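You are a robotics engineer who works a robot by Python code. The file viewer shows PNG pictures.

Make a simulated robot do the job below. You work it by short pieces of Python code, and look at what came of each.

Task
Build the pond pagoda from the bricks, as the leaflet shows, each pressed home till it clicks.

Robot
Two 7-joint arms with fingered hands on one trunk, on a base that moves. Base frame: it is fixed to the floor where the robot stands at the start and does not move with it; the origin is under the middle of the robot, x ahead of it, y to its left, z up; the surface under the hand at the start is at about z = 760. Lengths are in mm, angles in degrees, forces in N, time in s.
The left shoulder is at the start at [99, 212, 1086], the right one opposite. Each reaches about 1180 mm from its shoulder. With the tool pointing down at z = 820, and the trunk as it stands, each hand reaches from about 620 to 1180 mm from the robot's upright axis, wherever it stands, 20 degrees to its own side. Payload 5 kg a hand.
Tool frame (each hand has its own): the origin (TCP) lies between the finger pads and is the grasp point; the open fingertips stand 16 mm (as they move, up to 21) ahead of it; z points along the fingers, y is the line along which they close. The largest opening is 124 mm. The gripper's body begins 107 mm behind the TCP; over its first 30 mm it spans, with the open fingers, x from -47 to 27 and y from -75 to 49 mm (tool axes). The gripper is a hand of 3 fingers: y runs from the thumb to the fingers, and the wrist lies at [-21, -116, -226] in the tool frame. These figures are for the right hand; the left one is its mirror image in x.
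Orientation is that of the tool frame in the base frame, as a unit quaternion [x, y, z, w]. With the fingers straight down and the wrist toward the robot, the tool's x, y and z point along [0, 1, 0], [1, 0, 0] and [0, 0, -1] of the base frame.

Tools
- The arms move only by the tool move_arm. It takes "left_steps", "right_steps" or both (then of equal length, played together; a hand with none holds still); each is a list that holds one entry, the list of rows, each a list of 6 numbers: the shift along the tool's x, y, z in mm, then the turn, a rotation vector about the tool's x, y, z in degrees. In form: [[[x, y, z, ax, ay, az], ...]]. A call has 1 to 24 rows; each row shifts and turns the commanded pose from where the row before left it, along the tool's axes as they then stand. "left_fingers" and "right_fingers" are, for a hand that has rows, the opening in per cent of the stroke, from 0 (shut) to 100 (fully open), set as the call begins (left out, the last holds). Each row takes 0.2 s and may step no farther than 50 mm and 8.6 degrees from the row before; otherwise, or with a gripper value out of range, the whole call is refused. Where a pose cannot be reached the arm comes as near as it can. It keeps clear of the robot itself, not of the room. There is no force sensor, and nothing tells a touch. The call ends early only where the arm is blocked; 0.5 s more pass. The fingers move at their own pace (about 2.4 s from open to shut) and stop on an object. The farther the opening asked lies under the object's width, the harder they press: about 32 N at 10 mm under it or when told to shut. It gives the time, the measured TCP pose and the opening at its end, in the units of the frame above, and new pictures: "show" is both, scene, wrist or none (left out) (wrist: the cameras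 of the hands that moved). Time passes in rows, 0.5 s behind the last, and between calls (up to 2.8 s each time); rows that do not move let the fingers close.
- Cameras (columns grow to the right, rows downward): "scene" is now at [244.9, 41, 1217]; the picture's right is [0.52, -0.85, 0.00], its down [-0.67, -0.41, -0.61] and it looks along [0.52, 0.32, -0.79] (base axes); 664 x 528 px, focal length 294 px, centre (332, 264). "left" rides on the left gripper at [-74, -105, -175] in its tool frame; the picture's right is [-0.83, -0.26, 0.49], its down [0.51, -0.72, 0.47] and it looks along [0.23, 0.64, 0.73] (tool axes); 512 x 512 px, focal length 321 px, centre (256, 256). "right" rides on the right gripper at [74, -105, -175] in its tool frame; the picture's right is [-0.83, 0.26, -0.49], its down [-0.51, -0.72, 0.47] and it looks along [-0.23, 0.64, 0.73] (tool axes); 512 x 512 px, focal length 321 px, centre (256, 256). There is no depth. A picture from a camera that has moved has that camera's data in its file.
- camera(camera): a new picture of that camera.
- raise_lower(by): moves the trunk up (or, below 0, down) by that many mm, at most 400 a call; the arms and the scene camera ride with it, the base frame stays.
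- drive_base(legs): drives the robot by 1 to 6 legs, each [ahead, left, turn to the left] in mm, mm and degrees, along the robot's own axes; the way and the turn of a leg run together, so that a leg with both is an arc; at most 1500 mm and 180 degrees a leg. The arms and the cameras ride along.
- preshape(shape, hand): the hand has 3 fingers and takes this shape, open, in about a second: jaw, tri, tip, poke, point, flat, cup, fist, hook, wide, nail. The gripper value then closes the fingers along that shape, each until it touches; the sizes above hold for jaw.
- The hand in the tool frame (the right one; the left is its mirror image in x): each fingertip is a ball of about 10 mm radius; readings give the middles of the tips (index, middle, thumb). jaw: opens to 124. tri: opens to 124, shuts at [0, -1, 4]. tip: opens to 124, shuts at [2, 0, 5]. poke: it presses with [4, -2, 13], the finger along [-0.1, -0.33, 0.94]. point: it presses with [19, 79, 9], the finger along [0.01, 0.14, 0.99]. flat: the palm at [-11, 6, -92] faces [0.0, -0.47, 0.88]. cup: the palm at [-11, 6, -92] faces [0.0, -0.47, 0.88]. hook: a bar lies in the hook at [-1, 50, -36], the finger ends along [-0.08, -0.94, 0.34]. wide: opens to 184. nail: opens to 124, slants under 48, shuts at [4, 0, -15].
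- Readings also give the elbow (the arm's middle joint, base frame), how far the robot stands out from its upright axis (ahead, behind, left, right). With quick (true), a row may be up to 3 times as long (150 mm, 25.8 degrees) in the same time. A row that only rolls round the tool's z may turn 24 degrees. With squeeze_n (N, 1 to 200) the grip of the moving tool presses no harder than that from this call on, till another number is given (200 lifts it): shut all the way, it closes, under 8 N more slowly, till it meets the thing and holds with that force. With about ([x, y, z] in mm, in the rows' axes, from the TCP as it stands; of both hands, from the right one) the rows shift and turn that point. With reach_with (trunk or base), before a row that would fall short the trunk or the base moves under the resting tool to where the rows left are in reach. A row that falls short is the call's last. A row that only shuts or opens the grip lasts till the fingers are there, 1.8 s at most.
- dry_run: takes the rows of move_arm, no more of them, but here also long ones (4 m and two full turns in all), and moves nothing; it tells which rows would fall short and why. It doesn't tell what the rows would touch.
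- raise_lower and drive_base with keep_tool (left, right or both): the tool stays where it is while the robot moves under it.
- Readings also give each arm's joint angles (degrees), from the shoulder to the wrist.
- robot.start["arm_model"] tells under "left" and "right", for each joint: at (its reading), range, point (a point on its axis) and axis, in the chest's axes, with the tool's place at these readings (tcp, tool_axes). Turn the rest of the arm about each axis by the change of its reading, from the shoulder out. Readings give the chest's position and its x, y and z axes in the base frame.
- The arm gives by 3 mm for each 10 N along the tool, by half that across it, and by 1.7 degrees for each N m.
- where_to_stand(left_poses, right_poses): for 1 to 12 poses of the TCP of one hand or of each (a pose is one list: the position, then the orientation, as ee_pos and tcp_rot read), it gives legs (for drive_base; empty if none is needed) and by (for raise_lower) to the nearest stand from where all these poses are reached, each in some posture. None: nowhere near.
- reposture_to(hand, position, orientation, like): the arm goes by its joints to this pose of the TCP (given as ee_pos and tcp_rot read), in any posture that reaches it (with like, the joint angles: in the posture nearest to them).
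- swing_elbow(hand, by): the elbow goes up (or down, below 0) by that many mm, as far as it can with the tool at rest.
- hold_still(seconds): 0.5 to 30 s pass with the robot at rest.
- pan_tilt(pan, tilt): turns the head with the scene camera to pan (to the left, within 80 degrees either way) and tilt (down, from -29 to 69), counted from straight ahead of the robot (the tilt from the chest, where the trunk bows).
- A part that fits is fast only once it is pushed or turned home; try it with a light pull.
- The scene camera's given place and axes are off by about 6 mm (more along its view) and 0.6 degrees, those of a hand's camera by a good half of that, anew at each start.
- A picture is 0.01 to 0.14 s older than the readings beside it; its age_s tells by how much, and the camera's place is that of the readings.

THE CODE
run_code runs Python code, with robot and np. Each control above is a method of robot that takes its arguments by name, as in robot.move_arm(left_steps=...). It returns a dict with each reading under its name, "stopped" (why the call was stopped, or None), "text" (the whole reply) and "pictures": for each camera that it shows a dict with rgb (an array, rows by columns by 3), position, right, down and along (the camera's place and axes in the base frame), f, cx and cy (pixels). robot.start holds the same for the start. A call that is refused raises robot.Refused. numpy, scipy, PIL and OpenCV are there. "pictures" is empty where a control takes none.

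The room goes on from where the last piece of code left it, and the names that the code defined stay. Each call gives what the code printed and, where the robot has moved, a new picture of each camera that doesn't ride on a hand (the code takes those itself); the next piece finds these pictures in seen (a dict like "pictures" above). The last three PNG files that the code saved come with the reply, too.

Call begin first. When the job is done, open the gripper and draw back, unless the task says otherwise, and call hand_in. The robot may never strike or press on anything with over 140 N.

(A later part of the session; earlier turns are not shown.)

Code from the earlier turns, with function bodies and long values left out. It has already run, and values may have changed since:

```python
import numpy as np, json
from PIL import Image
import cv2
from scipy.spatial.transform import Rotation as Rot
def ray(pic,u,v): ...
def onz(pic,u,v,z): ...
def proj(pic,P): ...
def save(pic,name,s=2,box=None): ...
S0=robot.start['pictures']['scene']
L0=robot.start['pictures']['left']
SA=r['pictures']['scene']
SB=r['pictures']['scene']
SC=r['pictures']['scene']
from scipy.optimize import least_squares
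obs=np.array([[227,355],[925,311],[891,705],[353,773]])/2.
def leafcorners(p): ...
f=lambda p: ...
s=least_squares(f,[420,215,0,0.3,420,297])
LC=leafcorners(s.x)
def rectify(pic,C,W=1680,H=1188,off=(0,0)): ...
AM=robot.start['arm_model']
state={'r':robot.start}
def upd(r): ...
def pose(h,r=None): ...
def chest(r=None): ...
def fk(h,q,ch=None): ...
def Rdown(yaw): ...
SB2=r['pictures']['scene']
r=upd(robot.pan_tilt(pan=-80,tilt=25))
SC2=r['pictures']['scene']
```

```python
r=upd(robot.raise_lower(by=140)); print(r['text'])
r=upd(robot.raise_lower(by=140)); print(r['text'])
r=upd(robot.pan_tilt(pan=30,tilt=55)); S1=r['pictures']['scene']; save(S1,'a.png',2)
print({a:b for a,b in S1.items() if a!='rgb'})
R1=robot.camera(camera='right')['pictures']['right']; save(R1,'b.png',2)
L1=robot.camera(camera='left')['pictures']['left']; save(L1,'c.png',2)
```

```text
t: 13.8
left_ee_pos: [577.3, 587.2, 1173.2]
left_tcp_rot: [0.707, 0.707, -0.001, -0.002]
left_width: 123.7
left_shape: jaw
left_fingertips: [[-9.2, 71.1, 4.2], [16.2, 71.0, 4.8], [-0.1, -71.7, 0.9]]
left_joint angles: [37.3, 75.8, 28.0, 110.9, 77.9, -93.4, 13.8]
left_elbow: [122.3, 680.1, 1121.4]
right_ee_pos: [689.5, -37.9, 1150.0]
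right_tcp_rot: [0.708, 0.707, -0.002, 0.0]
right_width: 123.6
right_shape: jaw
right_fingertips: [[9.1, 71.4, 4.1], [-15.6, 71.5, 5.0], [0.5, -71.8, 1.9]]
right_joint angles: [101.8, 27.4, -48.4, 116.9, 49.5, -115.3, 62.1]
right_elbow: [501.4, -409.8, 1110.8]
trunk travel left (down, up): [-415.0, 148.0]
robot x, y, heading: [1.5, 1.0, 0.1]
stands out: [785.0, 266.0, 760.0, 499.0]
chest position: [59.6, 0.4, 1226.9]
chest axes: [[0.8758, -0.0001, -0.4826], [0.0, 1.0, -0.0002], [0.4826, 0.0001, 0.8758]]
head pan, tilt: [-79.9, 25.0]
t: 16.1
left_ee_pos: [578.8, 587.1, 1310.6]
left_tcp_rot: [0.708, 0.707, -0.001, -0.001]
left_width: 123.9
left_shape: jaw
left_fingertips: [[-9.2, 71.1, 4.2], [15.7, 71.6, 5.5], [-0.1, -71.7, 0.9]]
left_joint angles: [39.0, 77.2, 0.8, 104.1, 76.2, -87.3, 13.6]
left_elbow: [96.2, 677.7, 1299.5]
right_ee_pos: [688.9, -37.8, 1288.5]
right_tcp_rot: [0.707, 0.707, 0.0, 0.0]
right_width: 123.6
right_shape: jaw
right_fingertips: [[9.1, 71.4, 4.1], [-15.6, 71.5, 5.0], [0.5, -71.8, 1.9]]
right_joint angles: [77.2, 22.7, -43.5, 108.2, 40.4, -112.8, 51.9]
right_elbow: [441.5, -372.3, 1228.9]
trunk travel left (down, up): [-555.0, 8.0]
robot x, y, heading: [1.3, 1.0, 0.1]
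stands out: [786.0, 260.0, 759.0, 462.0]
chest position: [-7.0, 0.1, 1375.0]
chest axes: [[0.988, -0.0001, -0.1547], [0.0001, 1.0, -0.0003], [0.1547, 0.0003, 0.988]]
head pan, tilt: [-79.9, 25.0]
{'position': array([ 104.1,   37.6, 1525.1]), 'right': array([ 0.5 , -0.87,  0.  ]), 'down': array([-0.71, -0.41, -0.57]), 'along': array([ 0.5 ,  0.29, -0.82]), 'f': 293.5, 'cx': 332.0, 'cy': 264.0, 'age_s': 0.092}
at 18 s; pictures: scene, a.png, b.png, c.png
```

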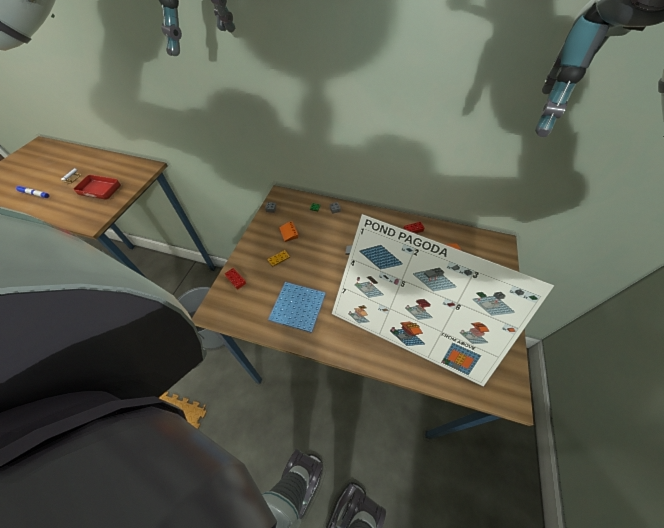

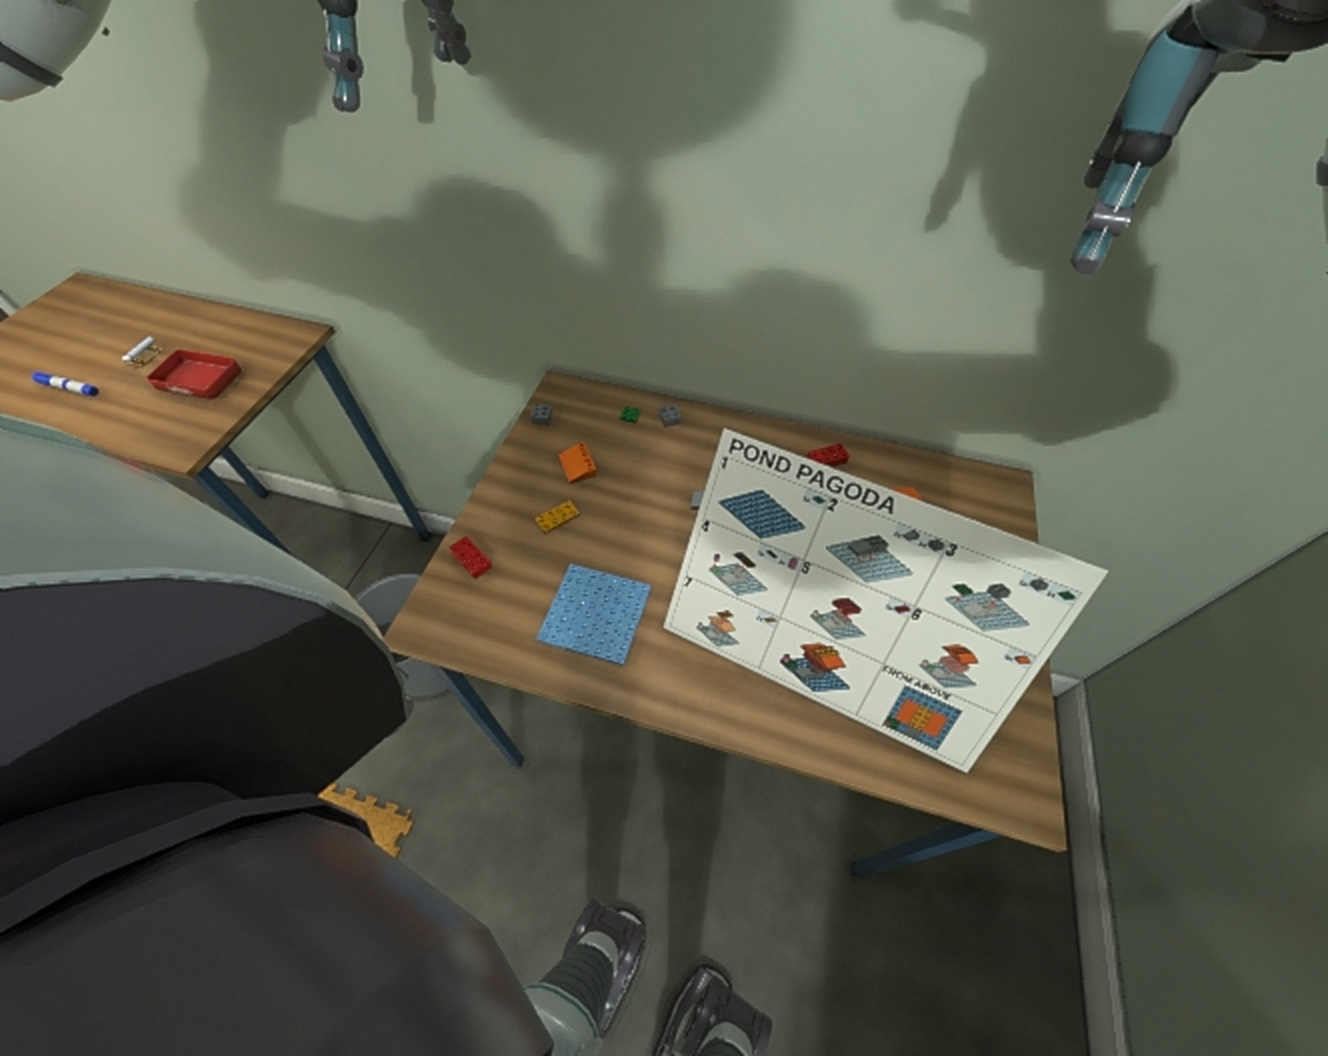

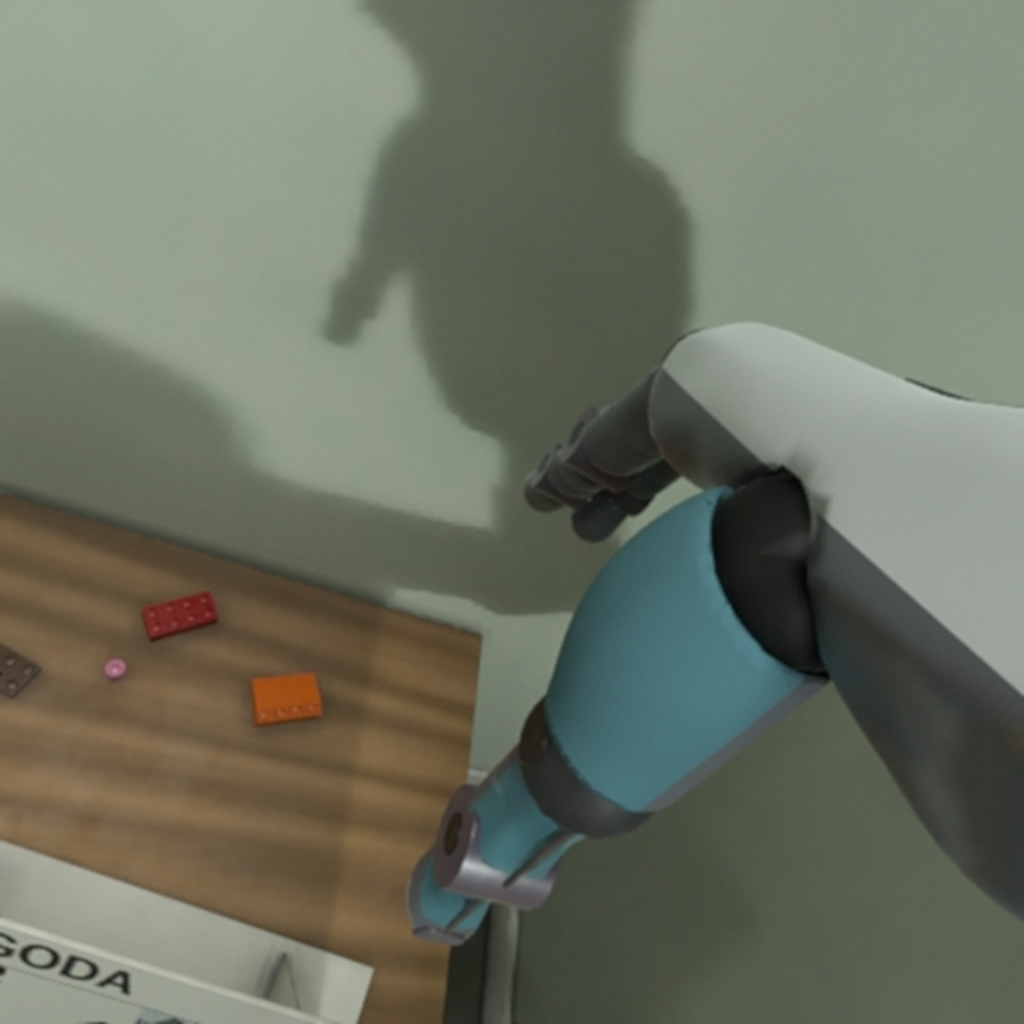

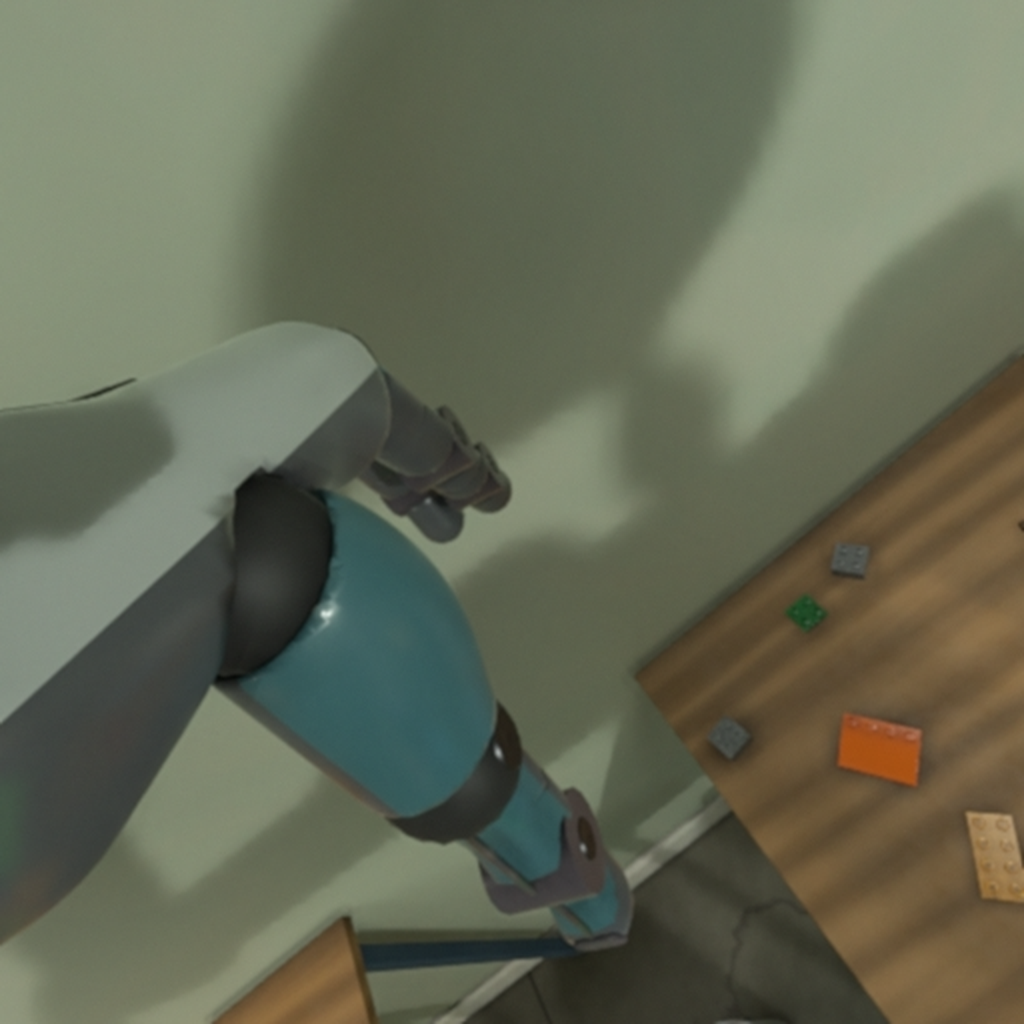

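```python
def tri(obs):
    A=np.zeros((3,3));b=np.zeros(3)
    for pic,u,v in obs:
        o,d=ray(pic,u,v);M=np.eye(3)-np.outer(d,d);A+=M;b+=M@o
    return np.linalg.solve(A,b)
for n,(u,v) in dict(mat1=(332,785),mat2=(412,812),mat3=(395,855),footL=(610,905),footR=(710,968),leg=(520,765),binb=(440,695)).items(): print(n,onz(S1,u/2,v/2,0))
print('mat',onz(S0,292/2,885/2,0),onz(S0,240/2,865/2,0),onz(S0,240/2,995/2,0))
print('corner',tri([(S0,479/2,288/2),(L0,525/2,585/2),(L1,638/2,678/2),(S1,549/2,369/2)]))
print('corner2',tri([(R1,482/2,635/2),(S1,1031/2,470/2)]))
for n,(u,v) in dict(NL=(382,646),FL=(549,369),FR=(1031,470),NR=(1064,848),slope=(697,502)).items(): print(n,onz(S1,u/2,v/2,762))
def ik(h,P,R,q0,ch=None,iters=100):
    q=np.array(q0,float);rg=np.array(AM[h]['range'])
    for it in range(iters):
        p,r_,pts,axs=fk(h,q,ch)
        e=np.r_[P-p,200*Rot.from_matrix(R@r_.T).as_rotvec()]
        if np.linalg.norm(e)<0.1: return q,True
        J=np.vstack([np.cross(axs,p-pts).T,200*axs.T])
        dq=J.T@np.linalg.solve(J@J.T+np.eye(6)*25,e)
        m=np.abs(dq).max()
        if m>0.3: dq*=0.3/m
        q=np.clip(q+np.degrees(dq),rg[:,0]+1,rg[:,1]-1)
    return q,False
def spheres(h,q,ch=None):
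    P,R,pts,axs=fk(h,q,ch);S=[]
    for t in np.linspace(0.2,1,6): S.append((pts[1]+(pts[3]-pts[1])*t,60))
    for t in np.linspace(0,1,11): S.append((pts[3]+(pts[5]-pts[3])*t,88 if 0.45<t<0.75 else 62))
    sx=1 if h=='right' else -1
    for l,rad in [((-21*sx,-83,-182),48),((74*sx,-105,-175),32),((-10*sx,-40,-130),45),((0,15,-95),42),((0,-50,-75),28),((0,50,-60),32)]:
        S.append((P+R@np.array(l),rad))
    return S
lu=(LC[2]-LC[3])/np.linalg.norm(LC[2]-LC[3]);lv=(LC[0]-LC[3])/np.linalg.norm(LC[0]-LC[3])
WN=np.array([np.cos(np.radians(14)),np.sin(np.radians(14)),0]);WD=WN@np.array([784,668,0])
def clear_pt(p):
    d=p-LC[3];a=np.clip(d@lu,0,421);b=np.clip(d@lv,0,301)
    dl=np.linalg.norm(d-a*lu-b*lv)
    return dl,WD-WN@p,p[2]-762
def clearance(h,q,ch=None):
    return np.min([np.array(clear_pt(p))-r_ for p,r_ in spheres(h,q,ch)],0)
print(clearance('right',robot.start['right_joint angles'],chest(robot.start)))
```

```text
mat1 [-34.43 887.78   0.  ]
mat2 [ 18.11 677.01   0.  ]
mat3 [-67.77 646.89   0.  ]
footL [ 96.48 169.57   0.  ]
footR [107.66 -70.79   0.  ]
leg [230.21 521.16   0.  ]
binb [264.8  813.78   0.  ]
mat [ 18.6  680.16   0.  ] [-10.38 787.37   0.  ] [-125.18  621.04    0.  ]
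corner [769.02 665.02 778.52]
corner2 [ 990.58 -191.29  761.02]
NL [196.74 543.59 762.  ]
FL [782.34 688.14 762.  ]
FR [ 982.58 -177.6   762.  ]
NR [ 406.97 -318.05  762.  ]
slope [637.92 282.95 762.  ]
[ 16.42 182.54 162.47]
at 18 s; pictures: none, as the robot has not moved
```

```python
def rows_to(p0,R0,p1,R1,step=40,astep=7,nmin=1):
    rv=Rot.from_matrix(R0.T@R1).as_rotvec()
    n=max(nmin,int(np.ceil(np.linalg.norm(p1-p0)/step)),int(np.ceil(np.degrees(np.linalg.norm(rv))/astep)))
    rows=[];R=R0.copy();dR=Rot.from_rotvec(rv/n).as_matrix()
    for k in range(n):
        rows.append([float(x) for x in np.r_[R.T@(p1-p0)/n,np.degrees(rv/n)]]);R=R@dR
    return rows
def mv(h,rows,fingers=None,**kw):
    r=None
    for k in range(0,len(rows),24):
        a={h+'_steps':[rows[k:k+24]]}
        if fingers is not None: a[h+'_fingers']=fingers
        r=upd(robot.move_arm(**a,**kw))
        if r.get('stopped'): break
    return r
def goto(h,p,R=None,step=40,astep=7,fingers=None,nmin=1,quiet=False,**kw):
    p0,R0=pose(h);p=np.array(p,float)
    if R is None:R=R0
    r=mv(h,rows_to(p0,R0,p,R,step,astep,nmin),fingers,**kw)
    p1,R1=pose(h)
    if not quiet: print(h,'at',p1,'err',p1-p,'aerr',np.degrees(Rot.from_matrix(R1@R.T).as_rotvec()),'w',r[h+'_width'],'q',r[h+'_joint angles'],'clr',clearance(h,r[h+'_joint angles']))
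    return r
def dry(h,p,R=None):
    p0,R0=pose(h);p=np.array(p,float)
    if R is None:R=R0
    rows=rows_to(p0,R0,p,R,40,7)
    if len(rows)>24: rows=rows_to(p0,R0,p,R,1e9,1e9,24)
    return robot.dry_run(**{h+'_steps':[rows]})
def cam(c):
    r=robot.camera(camera=c);upd(r)
    pic=r['pictures'][c];pic['r']=state['r'];pic['name']=c
    return pic
print(dry('left',[620,420,1130],Rdown(-15))['text'])
print(robot.camera(camera='left').keys())
```

```text
every row is in reach
left fingertips at the last pose, as now bent (base frame): [[685.0, 395.0, 1126.0], [692.0, 419.0, 1125.0], [550.0, 440.0, 1128.0]]
dict_keys(['stopped', 'text', 'taken', 'pictures'])
at 18 s; pictures: scene
```

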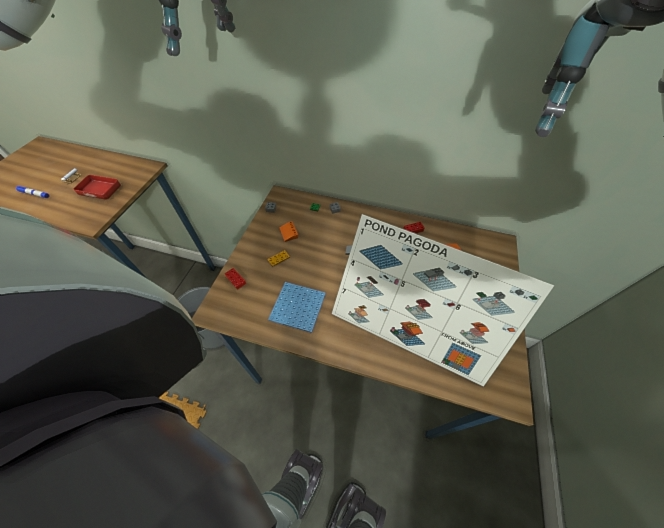

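```python
r=goto('right',[560,-220,1250],Rdown(10))
r=goto('left',[560,330,1180],Rdown(-15))
r=upd(robot.drive_base(legs=[[-30,210,0]]));print(r['text'])
r=upd(robot.pan_tilt(pan=0,tilt=58)); S2=r['pictures']['scene']; save(S2,'a.png',2)
L2=cam('left');save(L2,'b.png',2)
R2=cam('right');save(R2,'c.png',2)
```

```text
right at [ 558.  -221.8 1250.3] err [-2.  -1.8  0.3] aerr [-0.06 -0.25  0.23] w 123.7 q [72.1, 59.1, -43.0, 130.3, 64.6, -93.5, 48.4] clr [254.22 352.18 450.7 ]
left at [ 561.9  331.2 1179.7] err [ 1.9  1.2 -0.3] aerr [0.04 0.32 0.21] w 123.8 q [40.1, 63.1, -14.6, 126.7, 64.1, -86.1, 26.6] clr [207.48 220.03 373.82]
t: 25.2
left_ee_pos: [532.2, 539.5, 1179.6]
left_tcp_rot: [0.793, 0.61, -0.002, -0.001]
left_width: 123.8
left_shape: jaw
left_fingertips: [[-9.2, 71.1, 4.2], [16.4, 70.7, 5.4], [-0.1, -71.7, 0.9]]
left_joint angles: [40.1, 63.1, -14.5, 126.7, 64.2, -86.0, 26.6]
left_elbow: [131.1, 841.4, 1197.0]
right_ee_pos: [529.0, -12.9, 1249.8]
right_tcp_rot: [0.643, 0.766, -0.001, 0.001]
right_width: 123.7
right_shape: jaw
right_fingertips: [[9.1, 71.4, 4.1], [-15.6, 71.5, 5.0], [0.5, -71.8, 1.9]]
right_joint angles: [72.2, 59.1, -43.0, 130.3, 64.7, -93.7, 48.5]
right_elbow: [229.0, -400.3, 1275.6]
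trunk travel left (down, up): [-555.0, 9.0]
robot x, y, heading: [-31.8, 208.7, -0.2]
stands out: [662.0, 260.0, 732.0, 701.0]
chest position: [-38.4, 209.1, 1374.7]
chest axes: [[0.988, -0.0017, -0.1547], [0.0016, 1.0, -0.0006], [0.1547, 0.0004, 0.988]]
head pan, tilt: [30.0, 55.1]
at 27 s; pictures: scene, a.png, b.png, c.png
```

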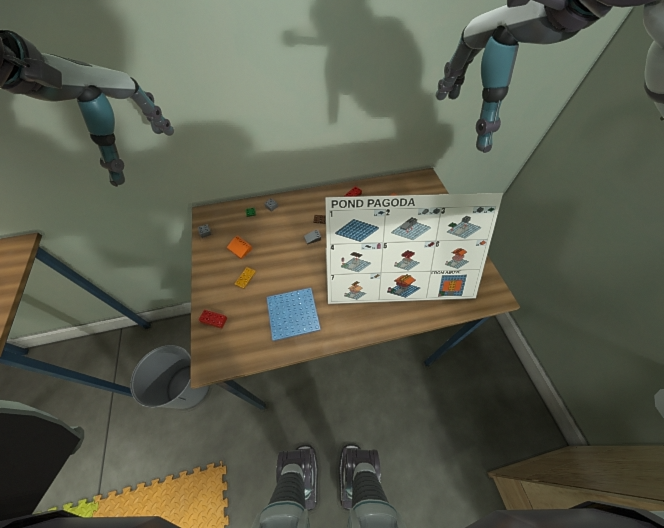

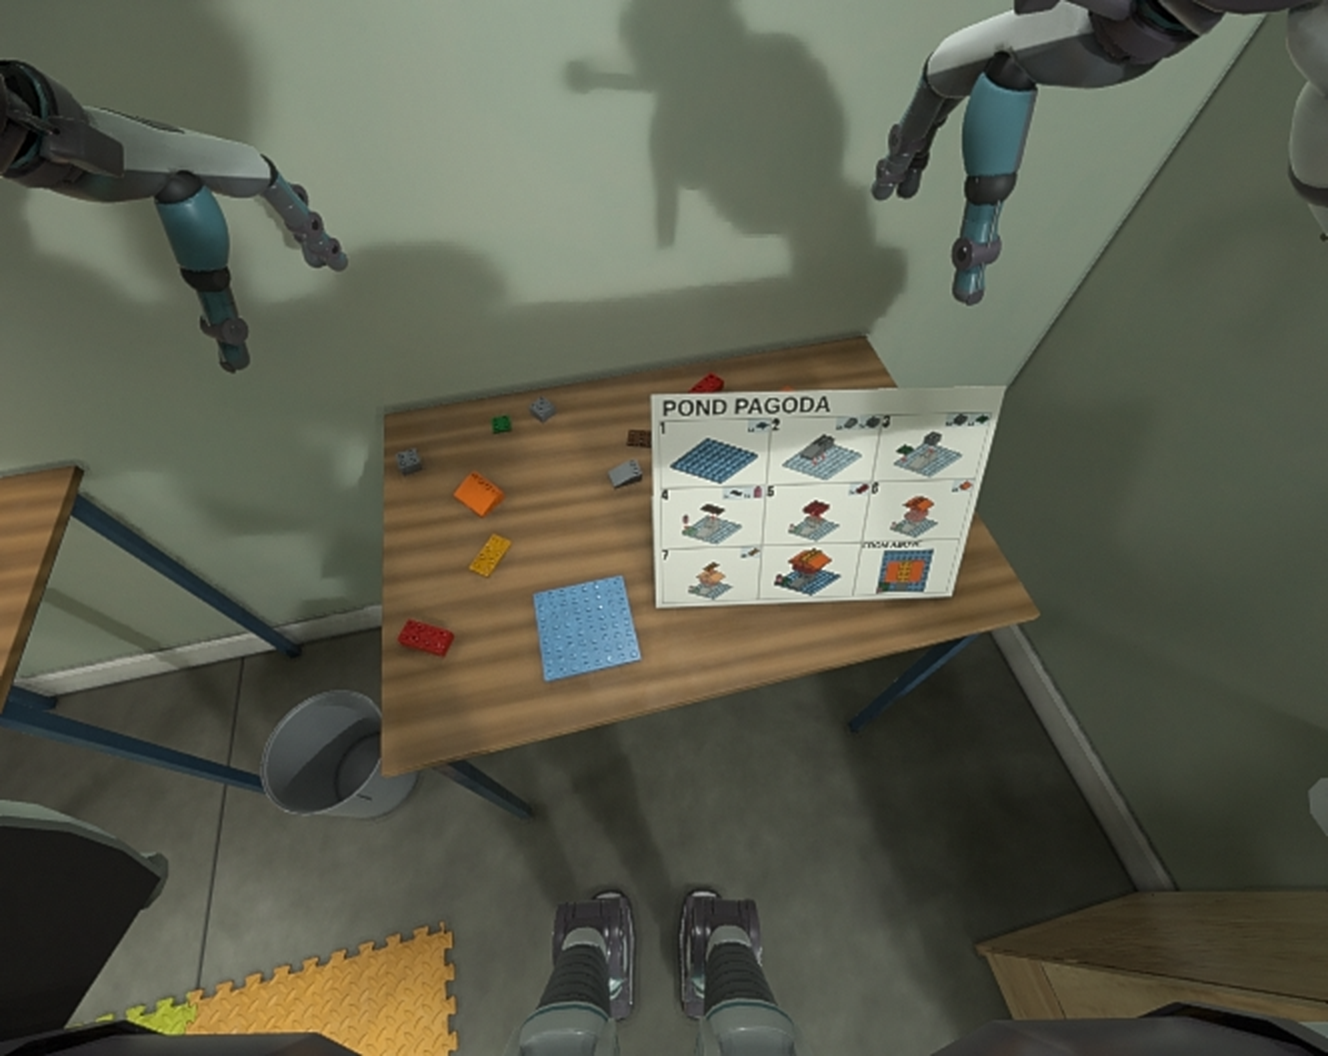

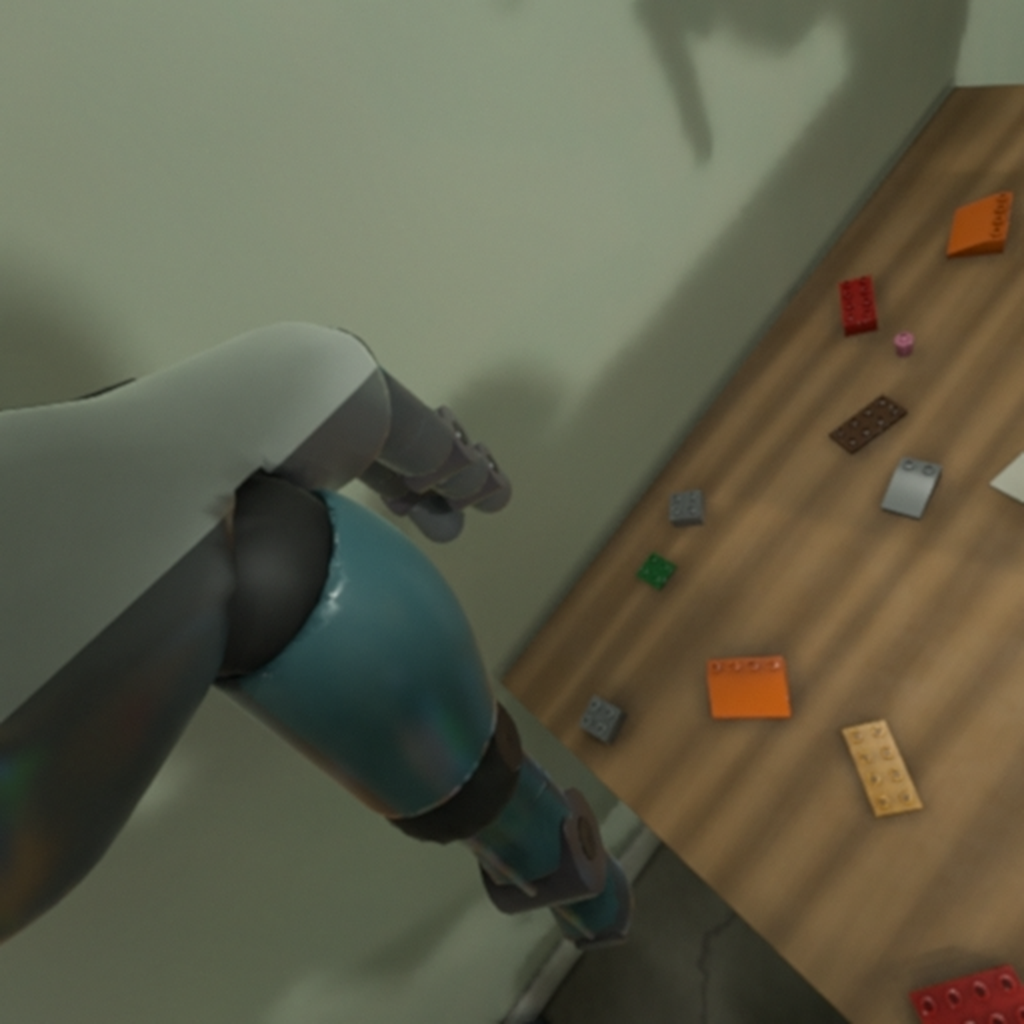

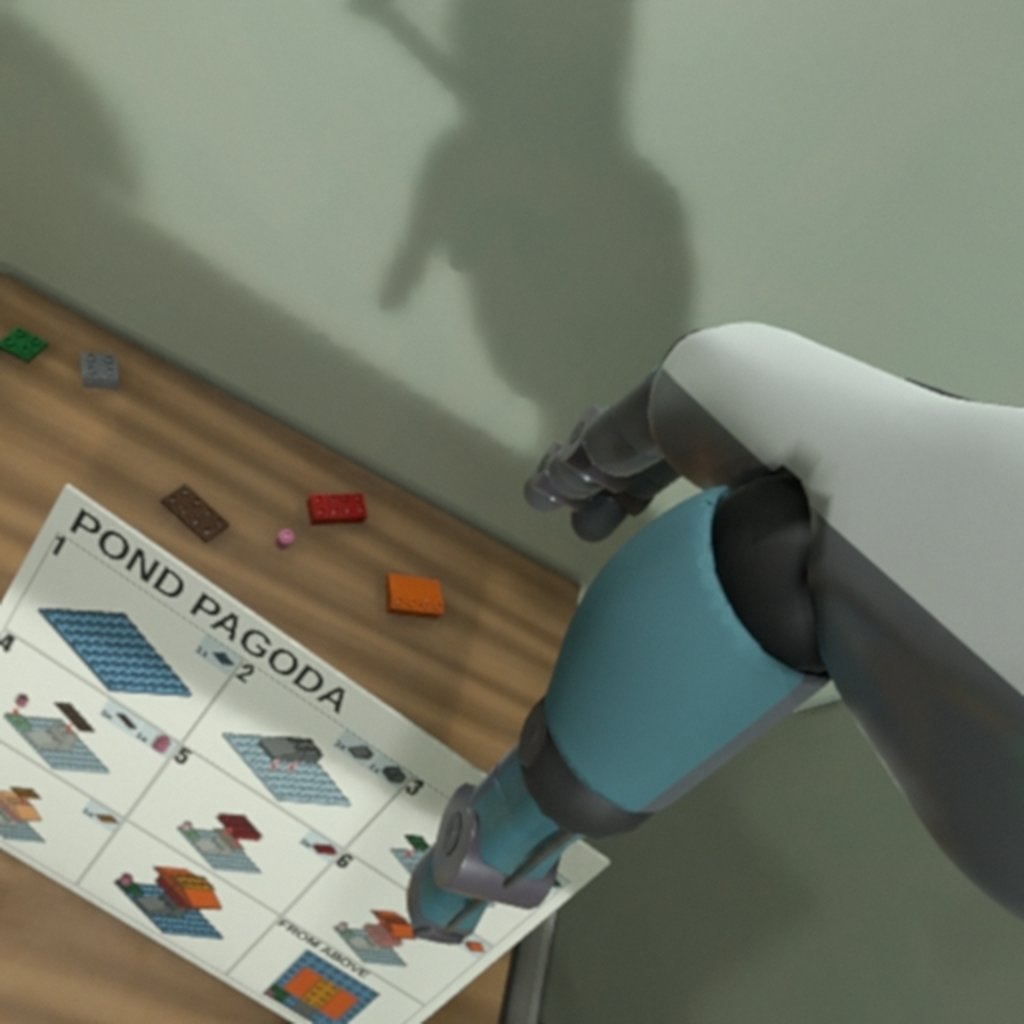

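```python
r=upd(robot.pan_tilt(pan=-65,tilt=55)); S3=r['pictures']['scene']; save(S3,'a.png',1.5)
for z in (700,800,900): print(onz(S2,975/2,945/2,z))
print(dry('right',[400,-80,1050],Rdown(0))['text'])
q,ok=ik('right',np.array([400,-80,860.]),Rdown(0),state['r']['right_joint angles']);print(q,ok,fk('right',q)[2],clearance('right',q))
```

```text
[  31.51 -147.07  700.  ]
[  37.66 -103.81  800.  ]
[ 43.81 -60.55 900.  ]
right hand would fall short: row 6, 7 (row 6: joint 4 at its end (1 is at the shoulder); short by 34.0 mm and 1.0 degrees; the last pose is in reach with the trunk moved by -400.0 mm; with reach_with the robot looks for a place from which the rows are in reach)
right fingertips at the last pose, as now bent (base frame): [[470.0, -71.0, 1046.0], [471.0, -96.0, 1045.0], [327.0, -80.0, 1048.0]]
[ 27.03  73.36 -58.53 133.97  13.1  -60.59  74.64] True [[ -17.26   79.77 1372.01]
 [ -17.4    -3.93 1372.01]
 [  -4.89 -141.5  1332.97]
 [  51.35 -453.65 1219.79]
 [ 140.1  -353.63 1161.63]
 [ 284.17 -101.32 1085.61]
 [ 317.34 -101.3  1041.68]] [ 31.6  473.04 126.03]
at 28 s; pictures: scene, a.png
```

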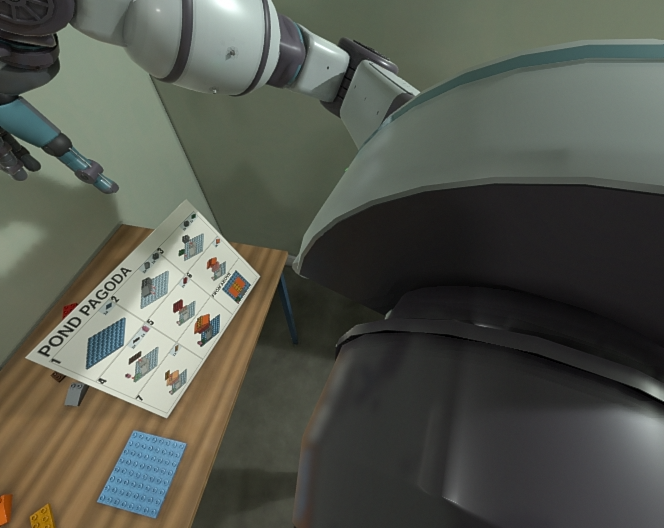

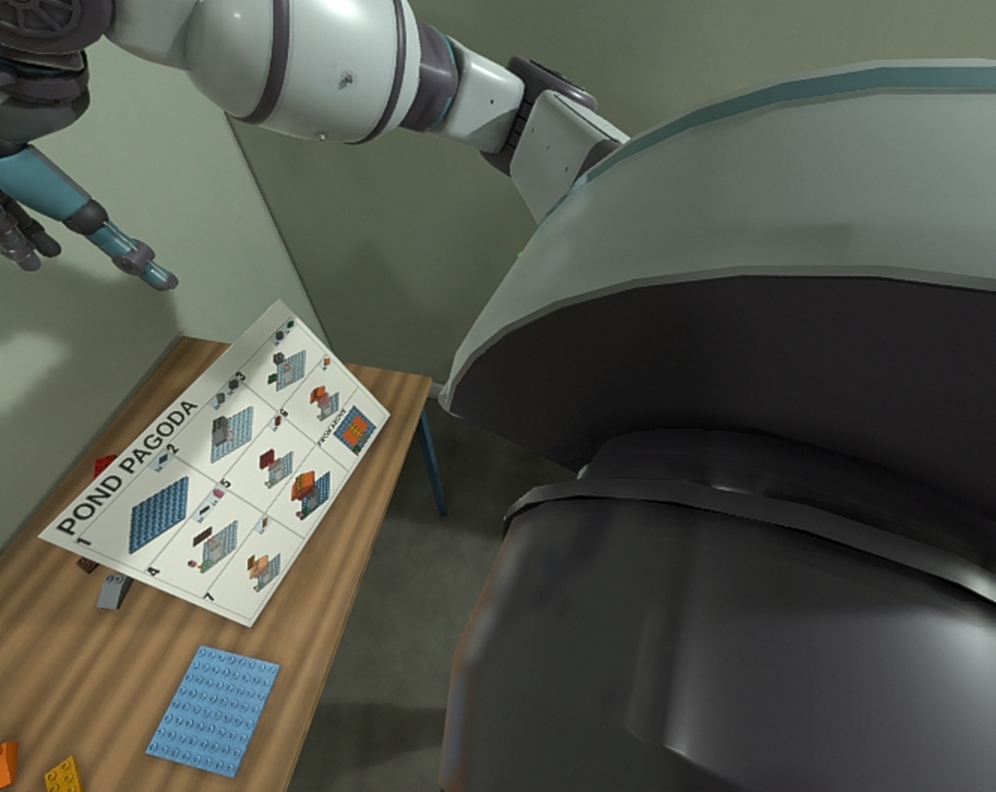

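```python
def checkpath(h,wps,w=None):
    p0,R0=pose(h);q=np.array(state['r'][h+'_joint angles']);w=state['r'][h+'_width'] if w is None else w
    for p1,R1 in wps:
        p1=np.array(p1,float);rv=Rot.from_matrix(R0.T@R1).as_rotvec();c=np.ones(3)*1e9;allok=True
        for t in np.linspace(0,1,9)[1:]:
            P=p0+(p1-p0)*t;R=R0@Rot.from_rotvec(rv*t).as_matrix()
            q,ok=ik(h,P,R,q);allok&=ok
            c=np.minimum(c,clearance(h,q))
            for s_ in (-1,1): c[:2]=np.minimum(c[:2],np.array(clear_pt(P+R@np.array([0,s_*(w/2+10),0])))[:2]-25)
        print(p1,'ok',allok,'q',q.round(),'clr',c.round(),'elbow',fk(h,q)[2][3].round())
        p0,R0=p1,R1
wps=[([480,-120,1080],Rdown(0)),([430,-130,950],Rdown(0)),([400,-90,860],Rdown(0))]
checkpath('right',wps,0)
r=mv('right',[[0]*6],fingers=0)
r=goto('right',*wps[0]);r=goto('right',*wps[1])
Ra=cam('right');save(Ra,'a.png',2)
r=goto('right',*wps[2])
Rb=cam('right');save(Rb,'b.png',2)
```

```text
[ 480. -120. 1080.] ok True q [ 48.  80. -46. 136.  49. -69.  58.] clr [ 86. 339. 346.] elbow [  68. -471. 1305.]
[ 430. -130.  950.] ok True q [ 35.  83. -55. 136.  29. -57.  69.] clr [ 52. 411. 216.] elbow [  39. -475. 1302.]
[400. -90. 860.] ok True q [ 28.  75. -60. 134.  13. -59.  75.] clr [ 32. 458. 126.] elbow [  50. -458. 1232.]
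right at [ 479.8 -120.2 1079.3] err [-0.2 -0.2 -0.7] aerr [0.   0.   0.08] w 0.0 q [47.2, 80.0, -45.2, 136.0, 49.4, -69.5, 57.7] clr [ 95.9  404.34 345.85]
right at [ 428.6 -130.   950.8] err [-1.4  0.   0.8] aerr [-0.08 -0.08  0.08] w 0.0 q [32.9, 82.7, -52.5, 136.1, 29.2, -57.5, 68.2] clr [ 53.47 456.41 217.29]
right at [400.  -88.5 859.5] err [ 0.   1.5 -0.5] aerr [-0.16  0.    0.08] w 0.0 q [28.6, 74.4, -60.4, 133.2, 13.6, -59.2, 74.9] clr [ 30.53 474.53 124.53]
at 37 s; pictures: scene, a.png, b.png
```

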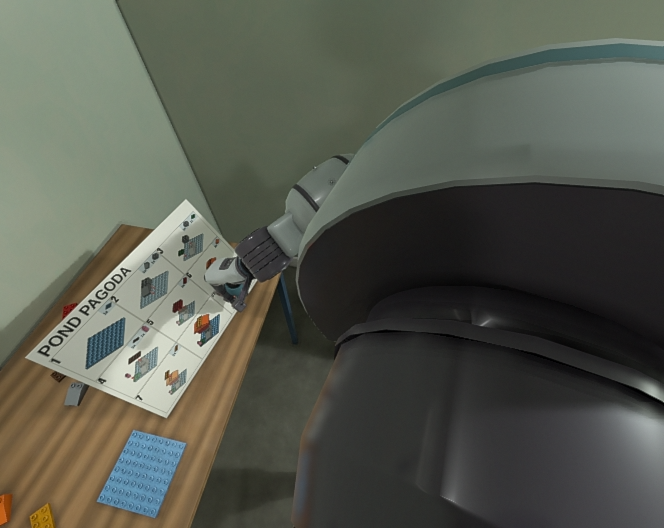

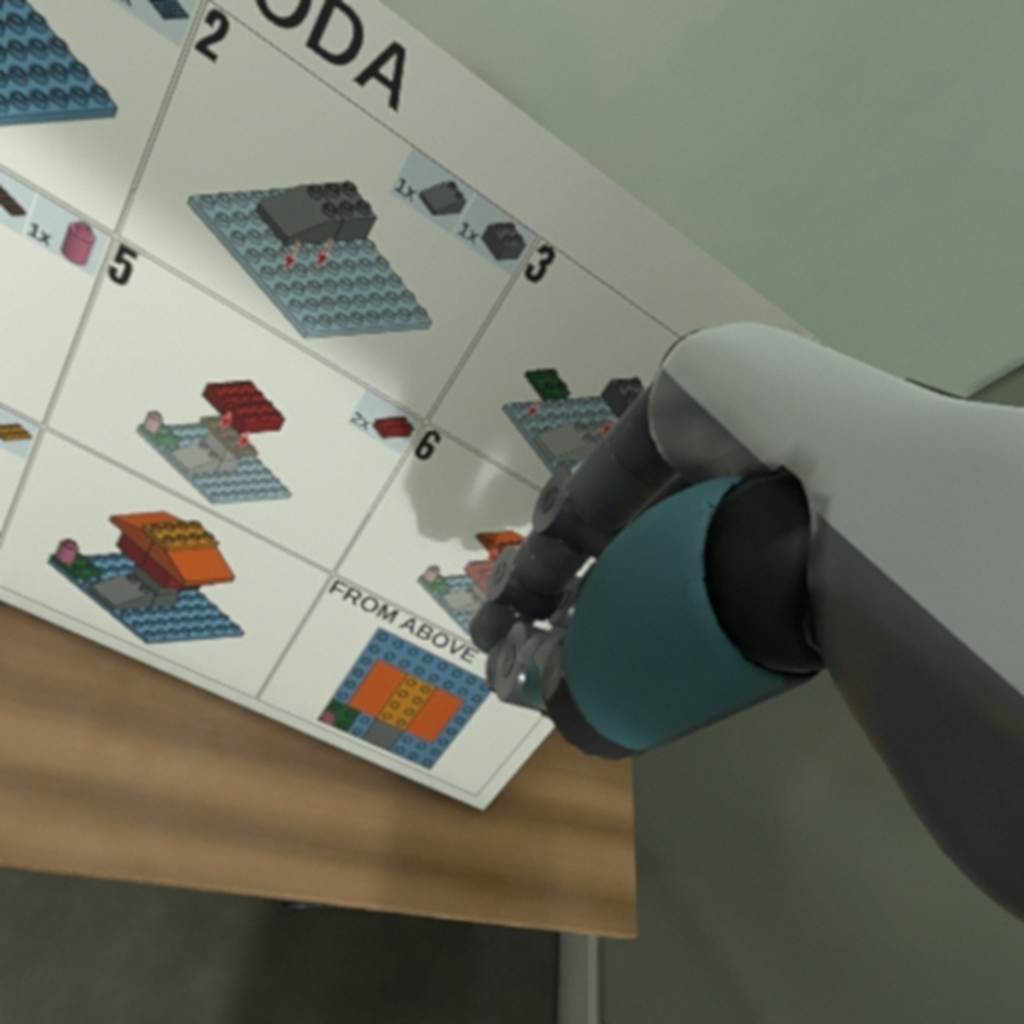

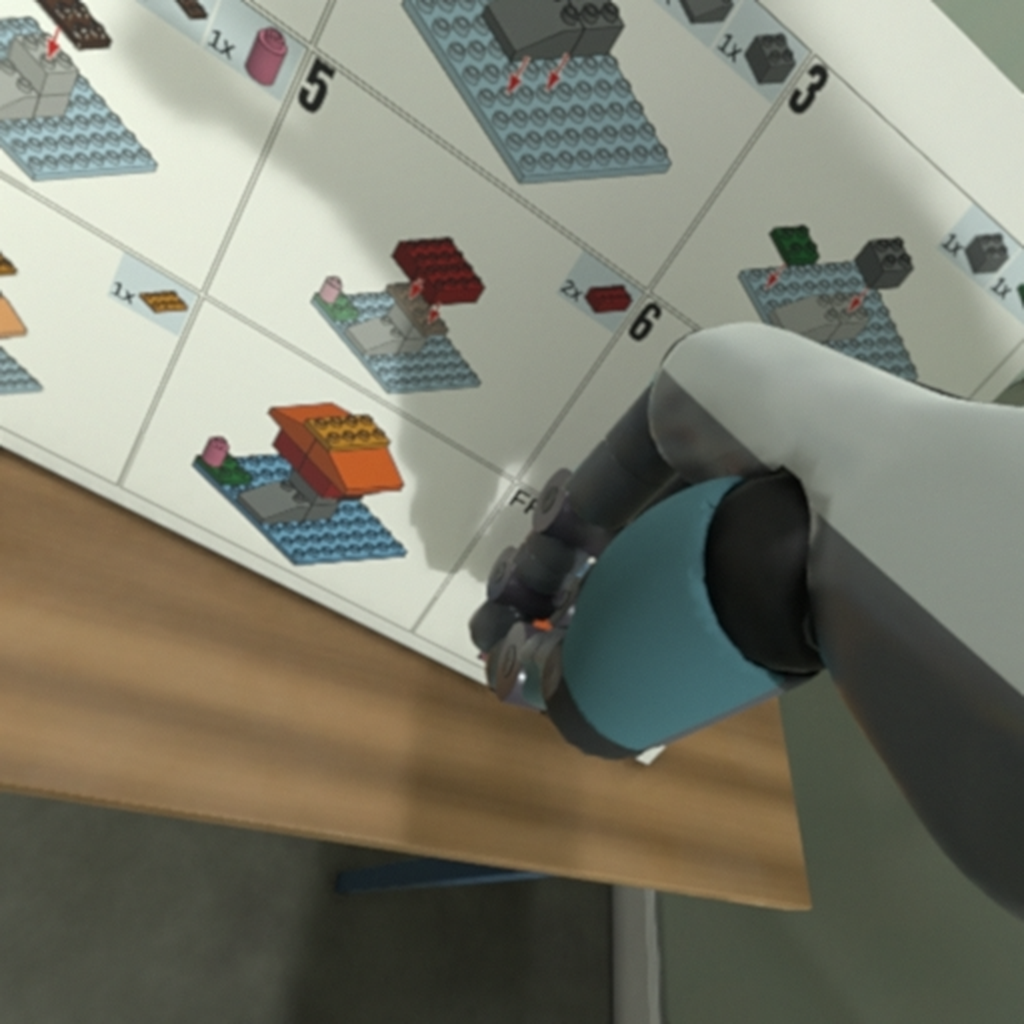

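```python
r=goto('right',[405,-200,880],Rdown(0)); Rc=cam('right')
r=goto('right',[410,-20,890],Rdown(0)); Rd=cam('right')
A=rectify(Rc,LC,2520,1782);B=rectify(Rd,LC,2520,1782)
Image.fromarray(A[150:,1300:]).save('a.png');Image.fromarray(B[150:,:1750]).save('b.png')
```

```text
right at [ 405.4 -201.9  878.2] err [ 0.4 -1.9 -1.8] aerr [ 0.41  0.41 -0.32] w 0.0 q [26.7, 88.2, -58.4, 128.7, 19.7, -42.0, 74.6] clr [ 41.41 499.14 143.97]
right at [409.1 -19.6 891.8] err [-0.9  0.4  1.8] aerr [-0.16  0.16  0.  ] w 0.0 q [31.9, 65.7, -59.0, 137.0, 15.4, -72.0, 72.3] clr [ 37.72 450.36 156.3 ]
at 40 s; pictures: scene, a.png, b.png
```

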